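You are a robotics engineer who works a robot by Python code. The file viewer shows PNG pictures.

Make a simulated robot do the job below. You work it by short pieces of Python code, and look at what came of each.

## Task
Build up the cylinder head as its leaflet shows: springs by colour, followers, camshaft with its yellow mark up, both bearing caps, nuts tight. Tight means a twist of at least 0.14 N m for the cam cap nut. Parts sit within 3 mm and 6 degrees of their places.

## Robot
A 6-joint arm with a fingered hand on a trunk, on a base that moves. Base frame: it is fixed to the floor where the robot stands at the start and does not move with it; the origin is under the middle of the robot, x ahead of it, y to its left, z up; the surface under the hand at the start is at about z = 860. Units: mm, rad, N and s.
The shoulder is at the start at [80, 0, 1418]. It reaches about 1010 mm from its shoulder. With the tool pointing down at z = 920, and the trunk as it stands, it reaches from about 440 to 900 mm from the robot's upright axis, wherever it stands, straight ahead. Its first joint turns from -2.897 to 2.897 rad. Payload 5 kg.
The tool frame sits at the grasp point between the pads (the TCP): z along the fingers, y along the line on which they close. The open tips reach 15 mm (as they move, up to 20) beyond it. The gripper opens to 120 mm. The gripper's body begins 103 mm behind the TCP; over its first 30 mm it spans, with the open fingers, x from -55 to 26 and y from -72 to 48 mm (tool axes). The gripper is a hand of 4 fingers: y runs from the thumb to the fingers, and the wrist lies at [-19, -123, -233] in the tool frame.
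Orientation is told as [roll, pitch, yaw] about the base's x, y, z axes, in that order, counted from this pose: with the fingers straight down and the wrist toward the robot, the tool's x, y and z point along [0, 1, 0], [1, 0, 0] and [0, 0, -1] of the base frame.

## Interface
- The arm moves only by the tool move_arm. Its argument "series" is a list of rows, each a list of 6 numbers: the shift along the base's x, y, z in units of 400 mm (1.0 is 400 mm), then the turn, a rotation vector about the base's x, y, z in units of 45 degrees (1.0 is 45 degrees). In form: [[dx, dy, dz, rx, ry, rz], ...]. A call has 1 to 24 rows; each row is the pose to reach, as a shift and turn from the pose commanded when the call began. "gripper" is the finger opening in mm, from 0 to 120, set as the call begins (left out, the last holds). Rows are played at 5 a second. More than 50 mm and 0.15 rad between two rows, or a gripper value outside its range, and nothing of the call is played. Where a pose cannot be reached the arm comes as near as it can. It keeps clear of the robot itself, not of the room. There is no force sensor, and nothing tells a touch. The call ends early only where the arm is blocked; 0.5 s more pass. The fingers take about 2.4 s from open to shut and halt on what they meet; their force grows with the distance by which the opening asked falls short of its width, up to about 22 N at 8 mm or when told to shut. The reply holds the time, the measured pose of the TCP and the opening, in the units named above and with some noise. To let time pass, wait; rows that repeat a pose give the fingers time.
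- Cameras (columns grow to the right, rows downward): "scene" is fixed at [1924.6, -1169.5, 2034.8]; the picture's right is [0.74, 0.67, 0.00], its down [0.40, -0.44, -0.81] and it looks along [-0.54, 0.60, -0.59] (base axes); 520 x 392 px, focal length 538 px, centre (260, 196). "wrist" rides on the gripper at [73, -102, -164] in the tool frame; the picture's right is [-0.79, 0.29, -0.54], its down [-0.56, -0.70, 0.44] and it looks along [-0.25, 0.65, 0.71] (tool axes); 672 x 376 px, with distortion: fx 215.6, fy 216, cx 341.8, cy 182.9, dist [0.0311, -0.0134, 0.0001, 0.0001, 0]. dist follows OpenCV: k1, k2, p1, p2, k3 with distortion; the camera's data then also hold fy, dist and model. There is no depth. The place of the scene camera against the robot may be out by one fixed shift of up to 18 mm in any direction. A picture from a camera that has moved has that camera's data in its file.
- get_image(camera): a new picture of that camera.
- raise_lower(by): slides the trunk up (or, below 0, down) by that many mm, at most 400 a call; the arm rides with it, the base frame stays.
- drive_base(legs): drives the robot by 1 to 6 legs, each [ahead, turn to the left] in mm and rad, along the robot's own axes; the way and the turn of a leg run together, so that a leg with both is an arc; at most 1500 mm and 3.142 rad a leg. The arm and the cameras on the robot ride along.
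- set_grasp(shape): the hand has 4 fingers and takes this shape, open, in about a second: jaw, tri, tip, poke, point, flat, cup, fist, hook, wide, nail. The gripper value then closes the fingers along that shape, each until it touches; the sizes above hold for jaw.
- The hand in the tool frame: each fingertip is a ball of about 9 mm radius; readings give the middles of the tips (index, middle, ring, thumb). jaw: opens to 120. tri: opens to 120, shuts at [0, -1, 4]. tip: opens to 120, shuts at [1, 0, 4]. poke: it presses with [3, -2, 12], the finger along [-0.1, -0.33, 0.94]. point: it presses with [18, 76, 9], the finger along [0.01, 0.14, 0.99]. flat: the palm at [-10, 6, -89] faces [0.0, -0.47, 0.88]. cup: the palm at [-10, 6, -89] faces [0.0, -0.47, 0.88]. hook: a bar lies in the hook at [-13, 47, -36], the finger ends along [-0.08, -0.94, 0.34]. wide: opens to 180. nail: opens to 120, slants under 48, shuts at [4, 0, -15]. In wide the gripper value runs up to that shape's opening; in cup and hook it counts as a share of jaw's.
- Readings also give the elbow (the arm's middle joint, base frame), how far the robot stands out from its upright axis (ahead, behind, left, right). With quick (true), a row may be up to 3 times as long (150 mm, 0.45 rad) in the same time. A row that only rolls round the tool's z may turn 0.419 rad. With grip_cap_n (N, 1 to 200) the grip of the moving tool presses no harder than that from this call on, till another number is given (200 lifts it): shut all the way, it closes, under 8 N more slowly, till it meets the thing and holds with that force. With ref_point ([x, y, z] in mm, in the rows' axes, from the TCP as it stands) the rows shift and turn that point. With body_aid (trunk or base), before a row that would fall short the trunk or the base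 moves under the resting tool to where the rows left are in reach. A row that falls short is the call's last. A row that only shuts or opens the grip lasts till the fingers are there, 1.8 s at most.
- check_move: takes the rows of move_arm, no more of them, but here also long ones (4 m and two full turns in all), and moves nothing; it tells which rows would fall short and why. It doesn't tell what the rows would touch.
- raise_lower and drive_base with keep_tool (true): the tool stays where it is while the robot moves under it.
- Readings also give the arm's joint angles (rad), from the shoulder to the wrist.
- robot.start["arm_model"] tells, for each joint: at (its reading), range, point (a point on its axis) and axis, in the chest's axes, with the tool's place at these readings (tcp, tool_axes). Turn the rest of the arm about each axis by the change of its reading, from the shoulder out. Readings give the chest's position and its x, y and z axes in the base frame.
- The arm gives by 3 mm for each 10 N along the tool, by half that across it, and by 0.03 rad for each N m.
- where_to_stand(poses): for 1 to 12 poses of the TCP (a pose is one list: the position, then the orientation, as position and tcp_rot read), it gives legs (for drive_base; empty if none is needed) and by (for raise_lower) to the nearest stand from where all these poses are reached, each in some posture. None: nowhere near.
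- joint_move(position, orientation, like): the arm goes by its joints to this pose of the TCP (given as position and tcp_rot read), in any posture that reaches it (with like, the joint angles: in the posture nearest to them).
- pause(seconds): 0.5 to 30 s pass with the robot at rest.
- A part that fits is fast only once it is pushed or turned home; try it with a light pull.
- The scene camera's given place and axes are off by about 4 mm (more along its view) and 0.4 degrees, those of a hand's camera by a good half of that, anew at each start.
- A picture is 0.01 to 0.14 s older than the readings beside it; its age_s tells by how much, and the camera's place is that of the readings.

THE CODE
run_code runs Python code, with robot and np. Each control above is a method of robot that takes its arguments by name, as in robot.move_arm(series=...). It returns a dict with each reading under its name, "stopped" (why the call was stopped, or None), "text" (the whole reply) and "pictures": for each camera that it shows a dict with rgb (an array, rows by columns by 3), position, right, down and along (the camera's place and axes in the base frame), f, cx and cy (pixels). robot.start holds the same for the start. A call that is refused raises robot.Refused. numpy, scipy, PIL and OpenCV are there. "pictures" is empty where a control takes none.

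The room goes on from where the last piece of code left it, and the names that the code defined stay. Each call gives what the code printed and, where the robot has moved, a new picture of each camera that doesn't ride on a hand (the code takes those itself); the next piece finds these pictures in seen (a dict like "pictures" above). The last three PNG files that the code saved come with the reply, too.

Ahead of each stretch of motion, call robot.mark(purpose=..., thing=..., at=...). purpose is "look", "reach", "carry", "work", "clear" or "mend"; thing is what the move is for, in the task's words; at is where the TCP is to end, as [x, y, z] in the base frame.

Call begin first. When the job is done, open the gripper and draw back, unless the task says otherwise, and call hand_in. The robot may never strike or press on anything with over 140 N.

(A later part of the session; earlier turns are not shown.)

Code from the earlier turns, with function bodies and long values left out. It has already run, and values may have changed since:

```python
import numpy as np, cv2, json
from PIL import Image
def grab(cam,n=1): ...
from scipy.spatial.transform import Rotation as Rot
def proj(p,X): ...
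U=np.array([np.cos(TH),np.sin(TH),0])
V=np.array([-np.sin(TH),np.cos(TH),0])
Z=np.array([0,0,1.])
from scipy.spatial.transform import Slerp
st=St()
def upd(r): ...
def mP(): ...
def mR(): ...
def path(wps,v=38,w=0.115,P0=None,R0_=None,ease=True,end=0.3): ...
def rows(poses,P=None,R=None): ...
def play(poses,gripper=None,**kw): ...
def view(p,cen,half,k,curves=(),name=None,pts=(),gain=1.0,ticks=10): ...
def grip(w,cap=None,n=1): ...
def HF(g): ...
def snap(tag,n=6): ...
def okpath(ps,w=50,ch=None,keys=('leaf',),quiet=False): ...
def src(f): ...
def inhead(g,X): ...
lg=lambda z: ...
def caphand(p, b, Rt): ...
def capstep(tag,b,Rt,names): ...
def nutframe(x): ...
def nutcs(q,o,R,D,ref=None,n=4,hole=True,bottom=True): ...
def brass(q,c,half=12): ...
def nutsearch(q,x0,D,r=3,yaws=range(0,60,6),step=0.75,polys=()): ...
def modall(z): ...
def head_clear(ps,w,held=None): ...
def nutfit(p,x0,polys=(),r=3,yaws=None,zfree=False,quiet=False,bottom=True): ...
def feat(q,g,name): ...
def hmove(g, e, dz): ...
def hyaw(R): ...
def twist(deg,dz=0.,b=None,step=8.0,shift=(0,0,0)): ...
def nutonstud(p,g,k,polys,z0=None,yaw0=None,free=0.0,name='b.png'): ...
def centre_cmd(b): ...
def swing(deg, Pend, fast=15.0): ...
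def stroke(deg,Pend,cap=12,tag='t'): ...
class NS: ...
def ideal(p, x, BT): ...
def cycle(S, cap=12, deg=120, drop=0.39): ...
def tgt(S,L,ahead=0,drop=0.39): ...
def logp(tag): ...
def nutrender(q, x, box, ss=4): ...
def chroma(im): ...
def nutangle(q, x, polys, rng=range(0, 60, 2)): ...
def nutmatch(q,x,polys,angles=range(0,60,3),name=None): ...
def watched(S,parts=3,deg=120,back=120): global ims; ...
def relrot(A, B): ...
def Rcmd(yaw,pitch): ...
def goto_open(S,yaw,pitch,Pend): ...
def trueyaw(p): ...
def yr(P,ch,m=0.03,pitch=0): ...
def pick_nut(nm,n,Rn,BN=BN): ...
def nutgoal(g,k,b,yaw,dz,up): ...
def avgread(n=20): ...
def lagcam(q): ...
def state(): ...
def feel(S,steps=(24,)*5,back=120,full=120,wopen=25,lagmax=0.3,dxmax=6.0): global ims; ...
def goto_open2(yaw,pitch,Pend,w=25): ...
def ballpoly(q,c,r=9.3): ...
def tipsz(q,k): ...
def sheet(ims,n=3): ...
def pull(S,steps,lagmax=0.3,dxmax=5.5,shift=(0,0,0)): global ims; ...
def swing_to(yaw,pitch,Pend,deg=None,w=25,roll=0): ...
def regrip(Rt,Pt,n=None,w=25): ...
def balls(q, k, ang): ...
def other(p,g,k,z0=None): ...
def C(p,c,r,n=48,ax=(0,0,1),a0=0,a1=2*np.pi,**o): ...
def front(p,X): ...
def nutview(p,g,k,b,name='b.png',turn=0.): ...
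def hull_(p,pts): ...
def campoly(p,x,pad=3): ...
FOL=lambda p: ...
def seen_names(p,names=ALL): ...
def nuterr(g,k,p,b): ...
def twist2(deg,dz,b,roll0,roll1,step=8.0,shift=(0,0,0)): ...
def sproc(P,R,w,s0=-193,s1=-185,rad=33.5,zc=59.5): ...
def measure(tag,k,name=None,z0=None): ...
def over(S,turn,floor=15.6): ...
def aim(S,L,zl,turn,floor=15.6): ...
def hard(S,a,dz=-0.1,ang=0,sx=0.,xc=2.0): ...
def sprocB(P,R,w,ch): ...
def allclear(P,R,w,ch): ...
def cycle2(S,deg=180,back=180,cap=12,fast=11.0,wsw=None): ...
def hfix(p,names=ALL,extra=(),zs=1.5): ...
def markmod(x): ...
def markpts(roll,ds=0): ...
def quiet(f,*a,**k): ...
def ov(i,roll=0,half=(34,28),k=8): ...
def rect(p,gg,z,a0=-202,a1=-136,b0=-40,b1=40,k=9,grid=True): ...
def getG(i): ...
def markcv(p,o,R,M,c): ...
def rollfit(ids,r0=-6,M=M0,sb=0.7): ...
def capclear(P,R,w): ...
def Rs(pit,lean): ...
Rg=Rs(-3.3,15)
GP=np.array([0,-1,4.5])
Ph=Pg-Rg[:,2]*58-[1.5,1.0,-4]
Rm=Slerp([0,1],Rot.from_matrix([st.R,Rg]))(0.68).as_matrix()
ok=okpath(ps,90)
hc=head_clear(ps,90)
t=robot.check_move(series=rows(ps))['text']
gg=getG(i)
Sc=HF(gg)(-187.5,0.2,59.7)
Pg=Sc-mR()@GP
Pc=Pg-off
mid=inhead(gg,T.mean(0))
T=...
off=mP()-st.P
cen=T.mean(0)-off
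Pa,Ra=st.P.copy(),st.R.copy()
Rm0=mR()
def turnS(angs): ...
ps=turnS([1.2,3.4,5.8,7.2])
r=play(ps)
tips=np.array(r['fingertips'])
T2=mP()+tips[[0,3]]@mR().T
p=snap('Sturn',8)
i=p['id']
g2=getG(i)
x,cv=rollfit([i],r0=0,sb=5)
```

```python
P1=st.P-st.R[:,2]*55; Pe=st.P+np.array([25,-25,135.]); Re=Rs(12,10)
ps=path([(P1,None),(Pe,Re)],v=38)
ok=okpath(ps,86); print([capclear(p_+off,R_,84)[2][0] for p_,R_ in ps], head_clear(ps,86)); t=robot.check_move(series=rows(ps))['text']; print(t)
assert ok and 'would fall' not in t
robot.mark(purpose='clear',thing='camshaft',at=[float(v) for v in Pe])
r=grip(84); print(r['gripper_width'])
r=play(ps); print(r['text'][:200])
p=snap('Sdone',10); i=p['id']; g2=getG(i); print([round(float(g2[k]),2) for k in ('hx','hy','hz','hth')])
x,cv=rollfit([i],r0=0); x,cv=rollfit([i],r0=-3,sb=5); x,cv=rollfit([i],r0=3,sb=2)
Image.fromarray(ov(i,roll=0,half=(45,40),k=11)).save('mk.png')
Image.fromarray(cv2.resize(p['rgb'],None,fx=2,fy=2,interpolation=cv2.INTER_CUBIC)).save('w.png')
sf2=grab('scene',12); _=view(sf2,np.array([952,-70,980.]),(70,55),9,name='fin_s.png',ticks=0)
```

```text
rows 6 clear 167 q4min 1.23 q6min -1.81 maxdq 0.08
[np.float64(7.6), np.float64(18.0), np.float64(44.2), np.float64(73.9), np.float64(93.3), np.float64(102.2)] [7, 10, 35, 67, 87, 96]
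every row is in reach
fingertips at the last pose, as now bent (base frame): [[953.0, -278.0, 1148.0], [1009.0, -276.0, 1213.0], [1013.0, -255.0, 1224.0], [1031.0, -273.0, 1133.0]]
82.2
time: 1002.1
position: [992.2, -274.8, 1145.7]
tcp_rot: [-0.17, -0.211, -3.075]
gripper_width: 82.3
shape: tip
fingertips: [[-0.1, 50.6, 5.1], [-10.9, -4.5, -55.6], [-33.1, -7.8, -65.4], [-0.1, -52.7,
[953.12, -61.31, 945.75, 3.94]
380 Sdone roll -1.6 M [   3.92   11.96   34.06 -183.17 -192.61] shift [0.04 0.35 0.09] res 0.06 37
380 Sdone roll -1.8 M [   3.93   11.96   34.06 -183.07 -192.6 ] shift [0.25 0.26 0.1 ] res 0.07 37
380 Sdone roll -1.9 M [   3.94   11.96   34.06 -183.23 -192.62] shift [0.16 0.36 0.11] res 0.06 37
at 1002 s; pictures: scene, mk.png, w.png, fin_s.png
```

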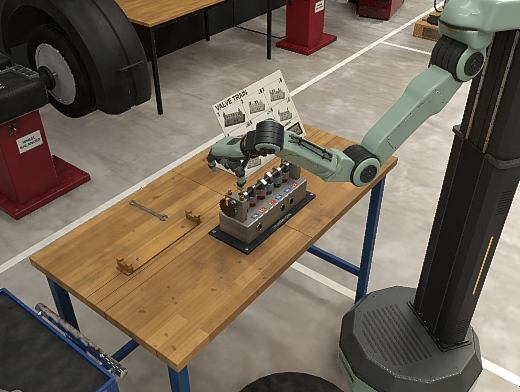

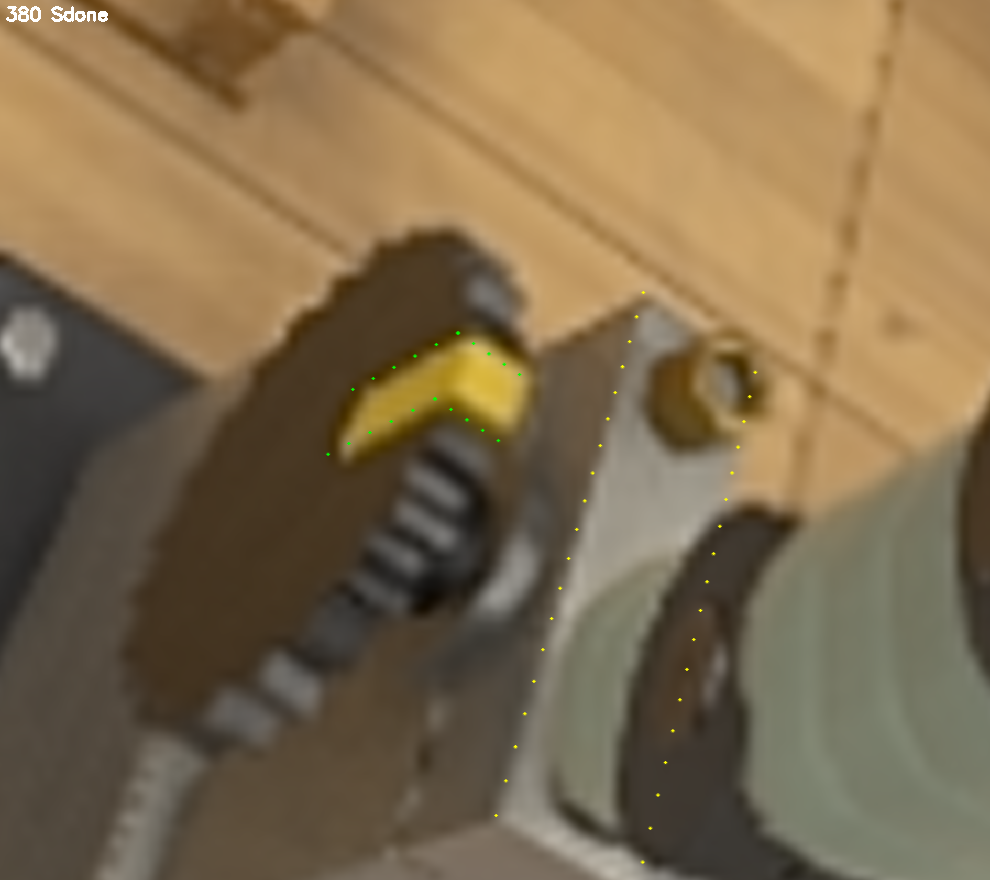

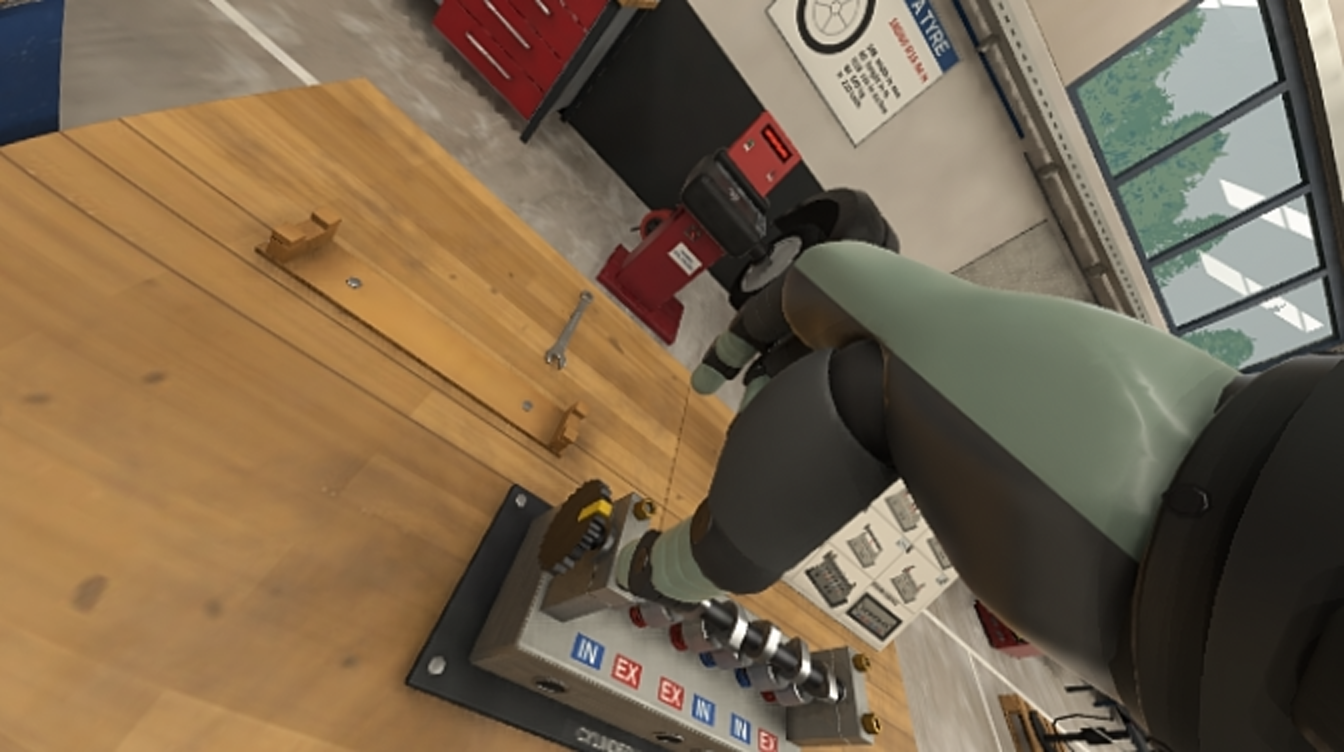

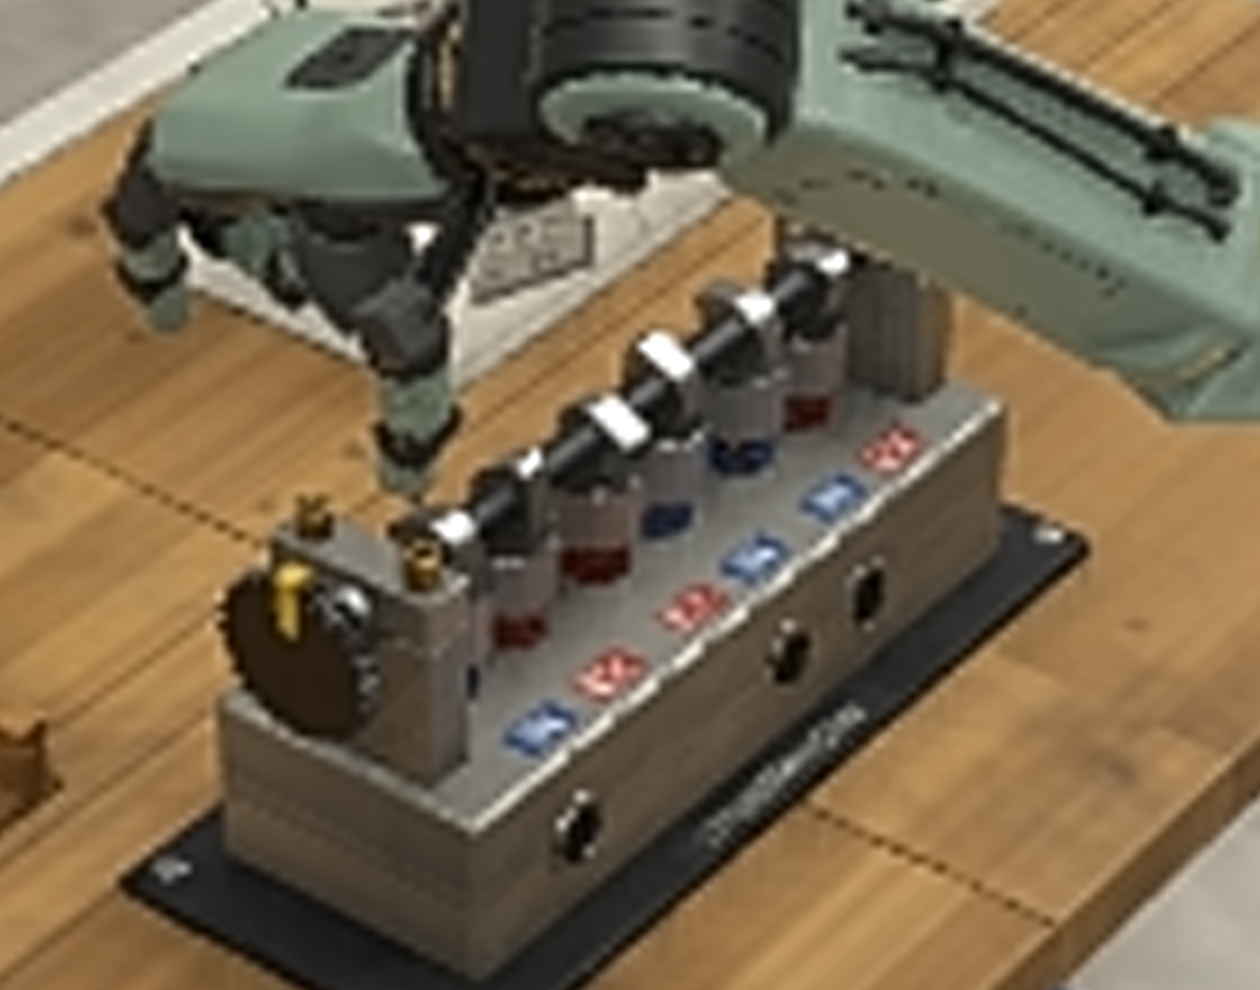

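```python
r=upd(robot.pause(seconds=6))
p=snap('Sdone2',10); i=p['id']; g2=getG(i)
x,cv=rollfit([i],r0=0); x,cv=rollfit([i],r0=-3,sb=5)
a_,b_=st.pics[380]['f32'],p['f32']; c=proj(p,HF(g2)(-188,0,80))[0].astype(int)
print(np.abs(a_-b_)[c[1]-15:c[1]+15,c[0]-15:c[0]+15].mean(), np.abs(a_-b_)[250:330,215:260].mean())
```

```text
381 Sdone2 roll -1.6 M [   3.97   11.95   34.06 -183.3  -192.61] shift [0.08 0.41 0.08] res 0.06 37
381 Sdone2 roll -1.8 M [   4.     11.95   34.08 -183.23 -192.62] shift [0.27 0.34 0.13] res 0.08 37
1.8968519 0.7590278
at 1008 s; pictures: scene
```

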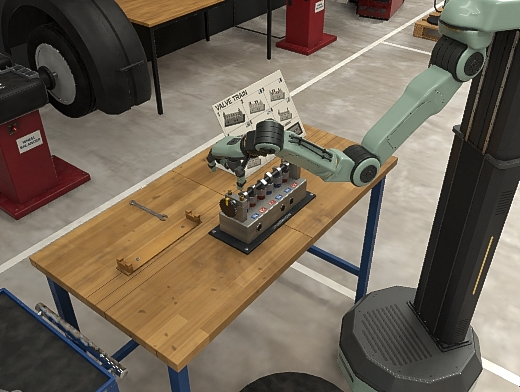

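Request:
hand_in()

```text
Handed in.
```

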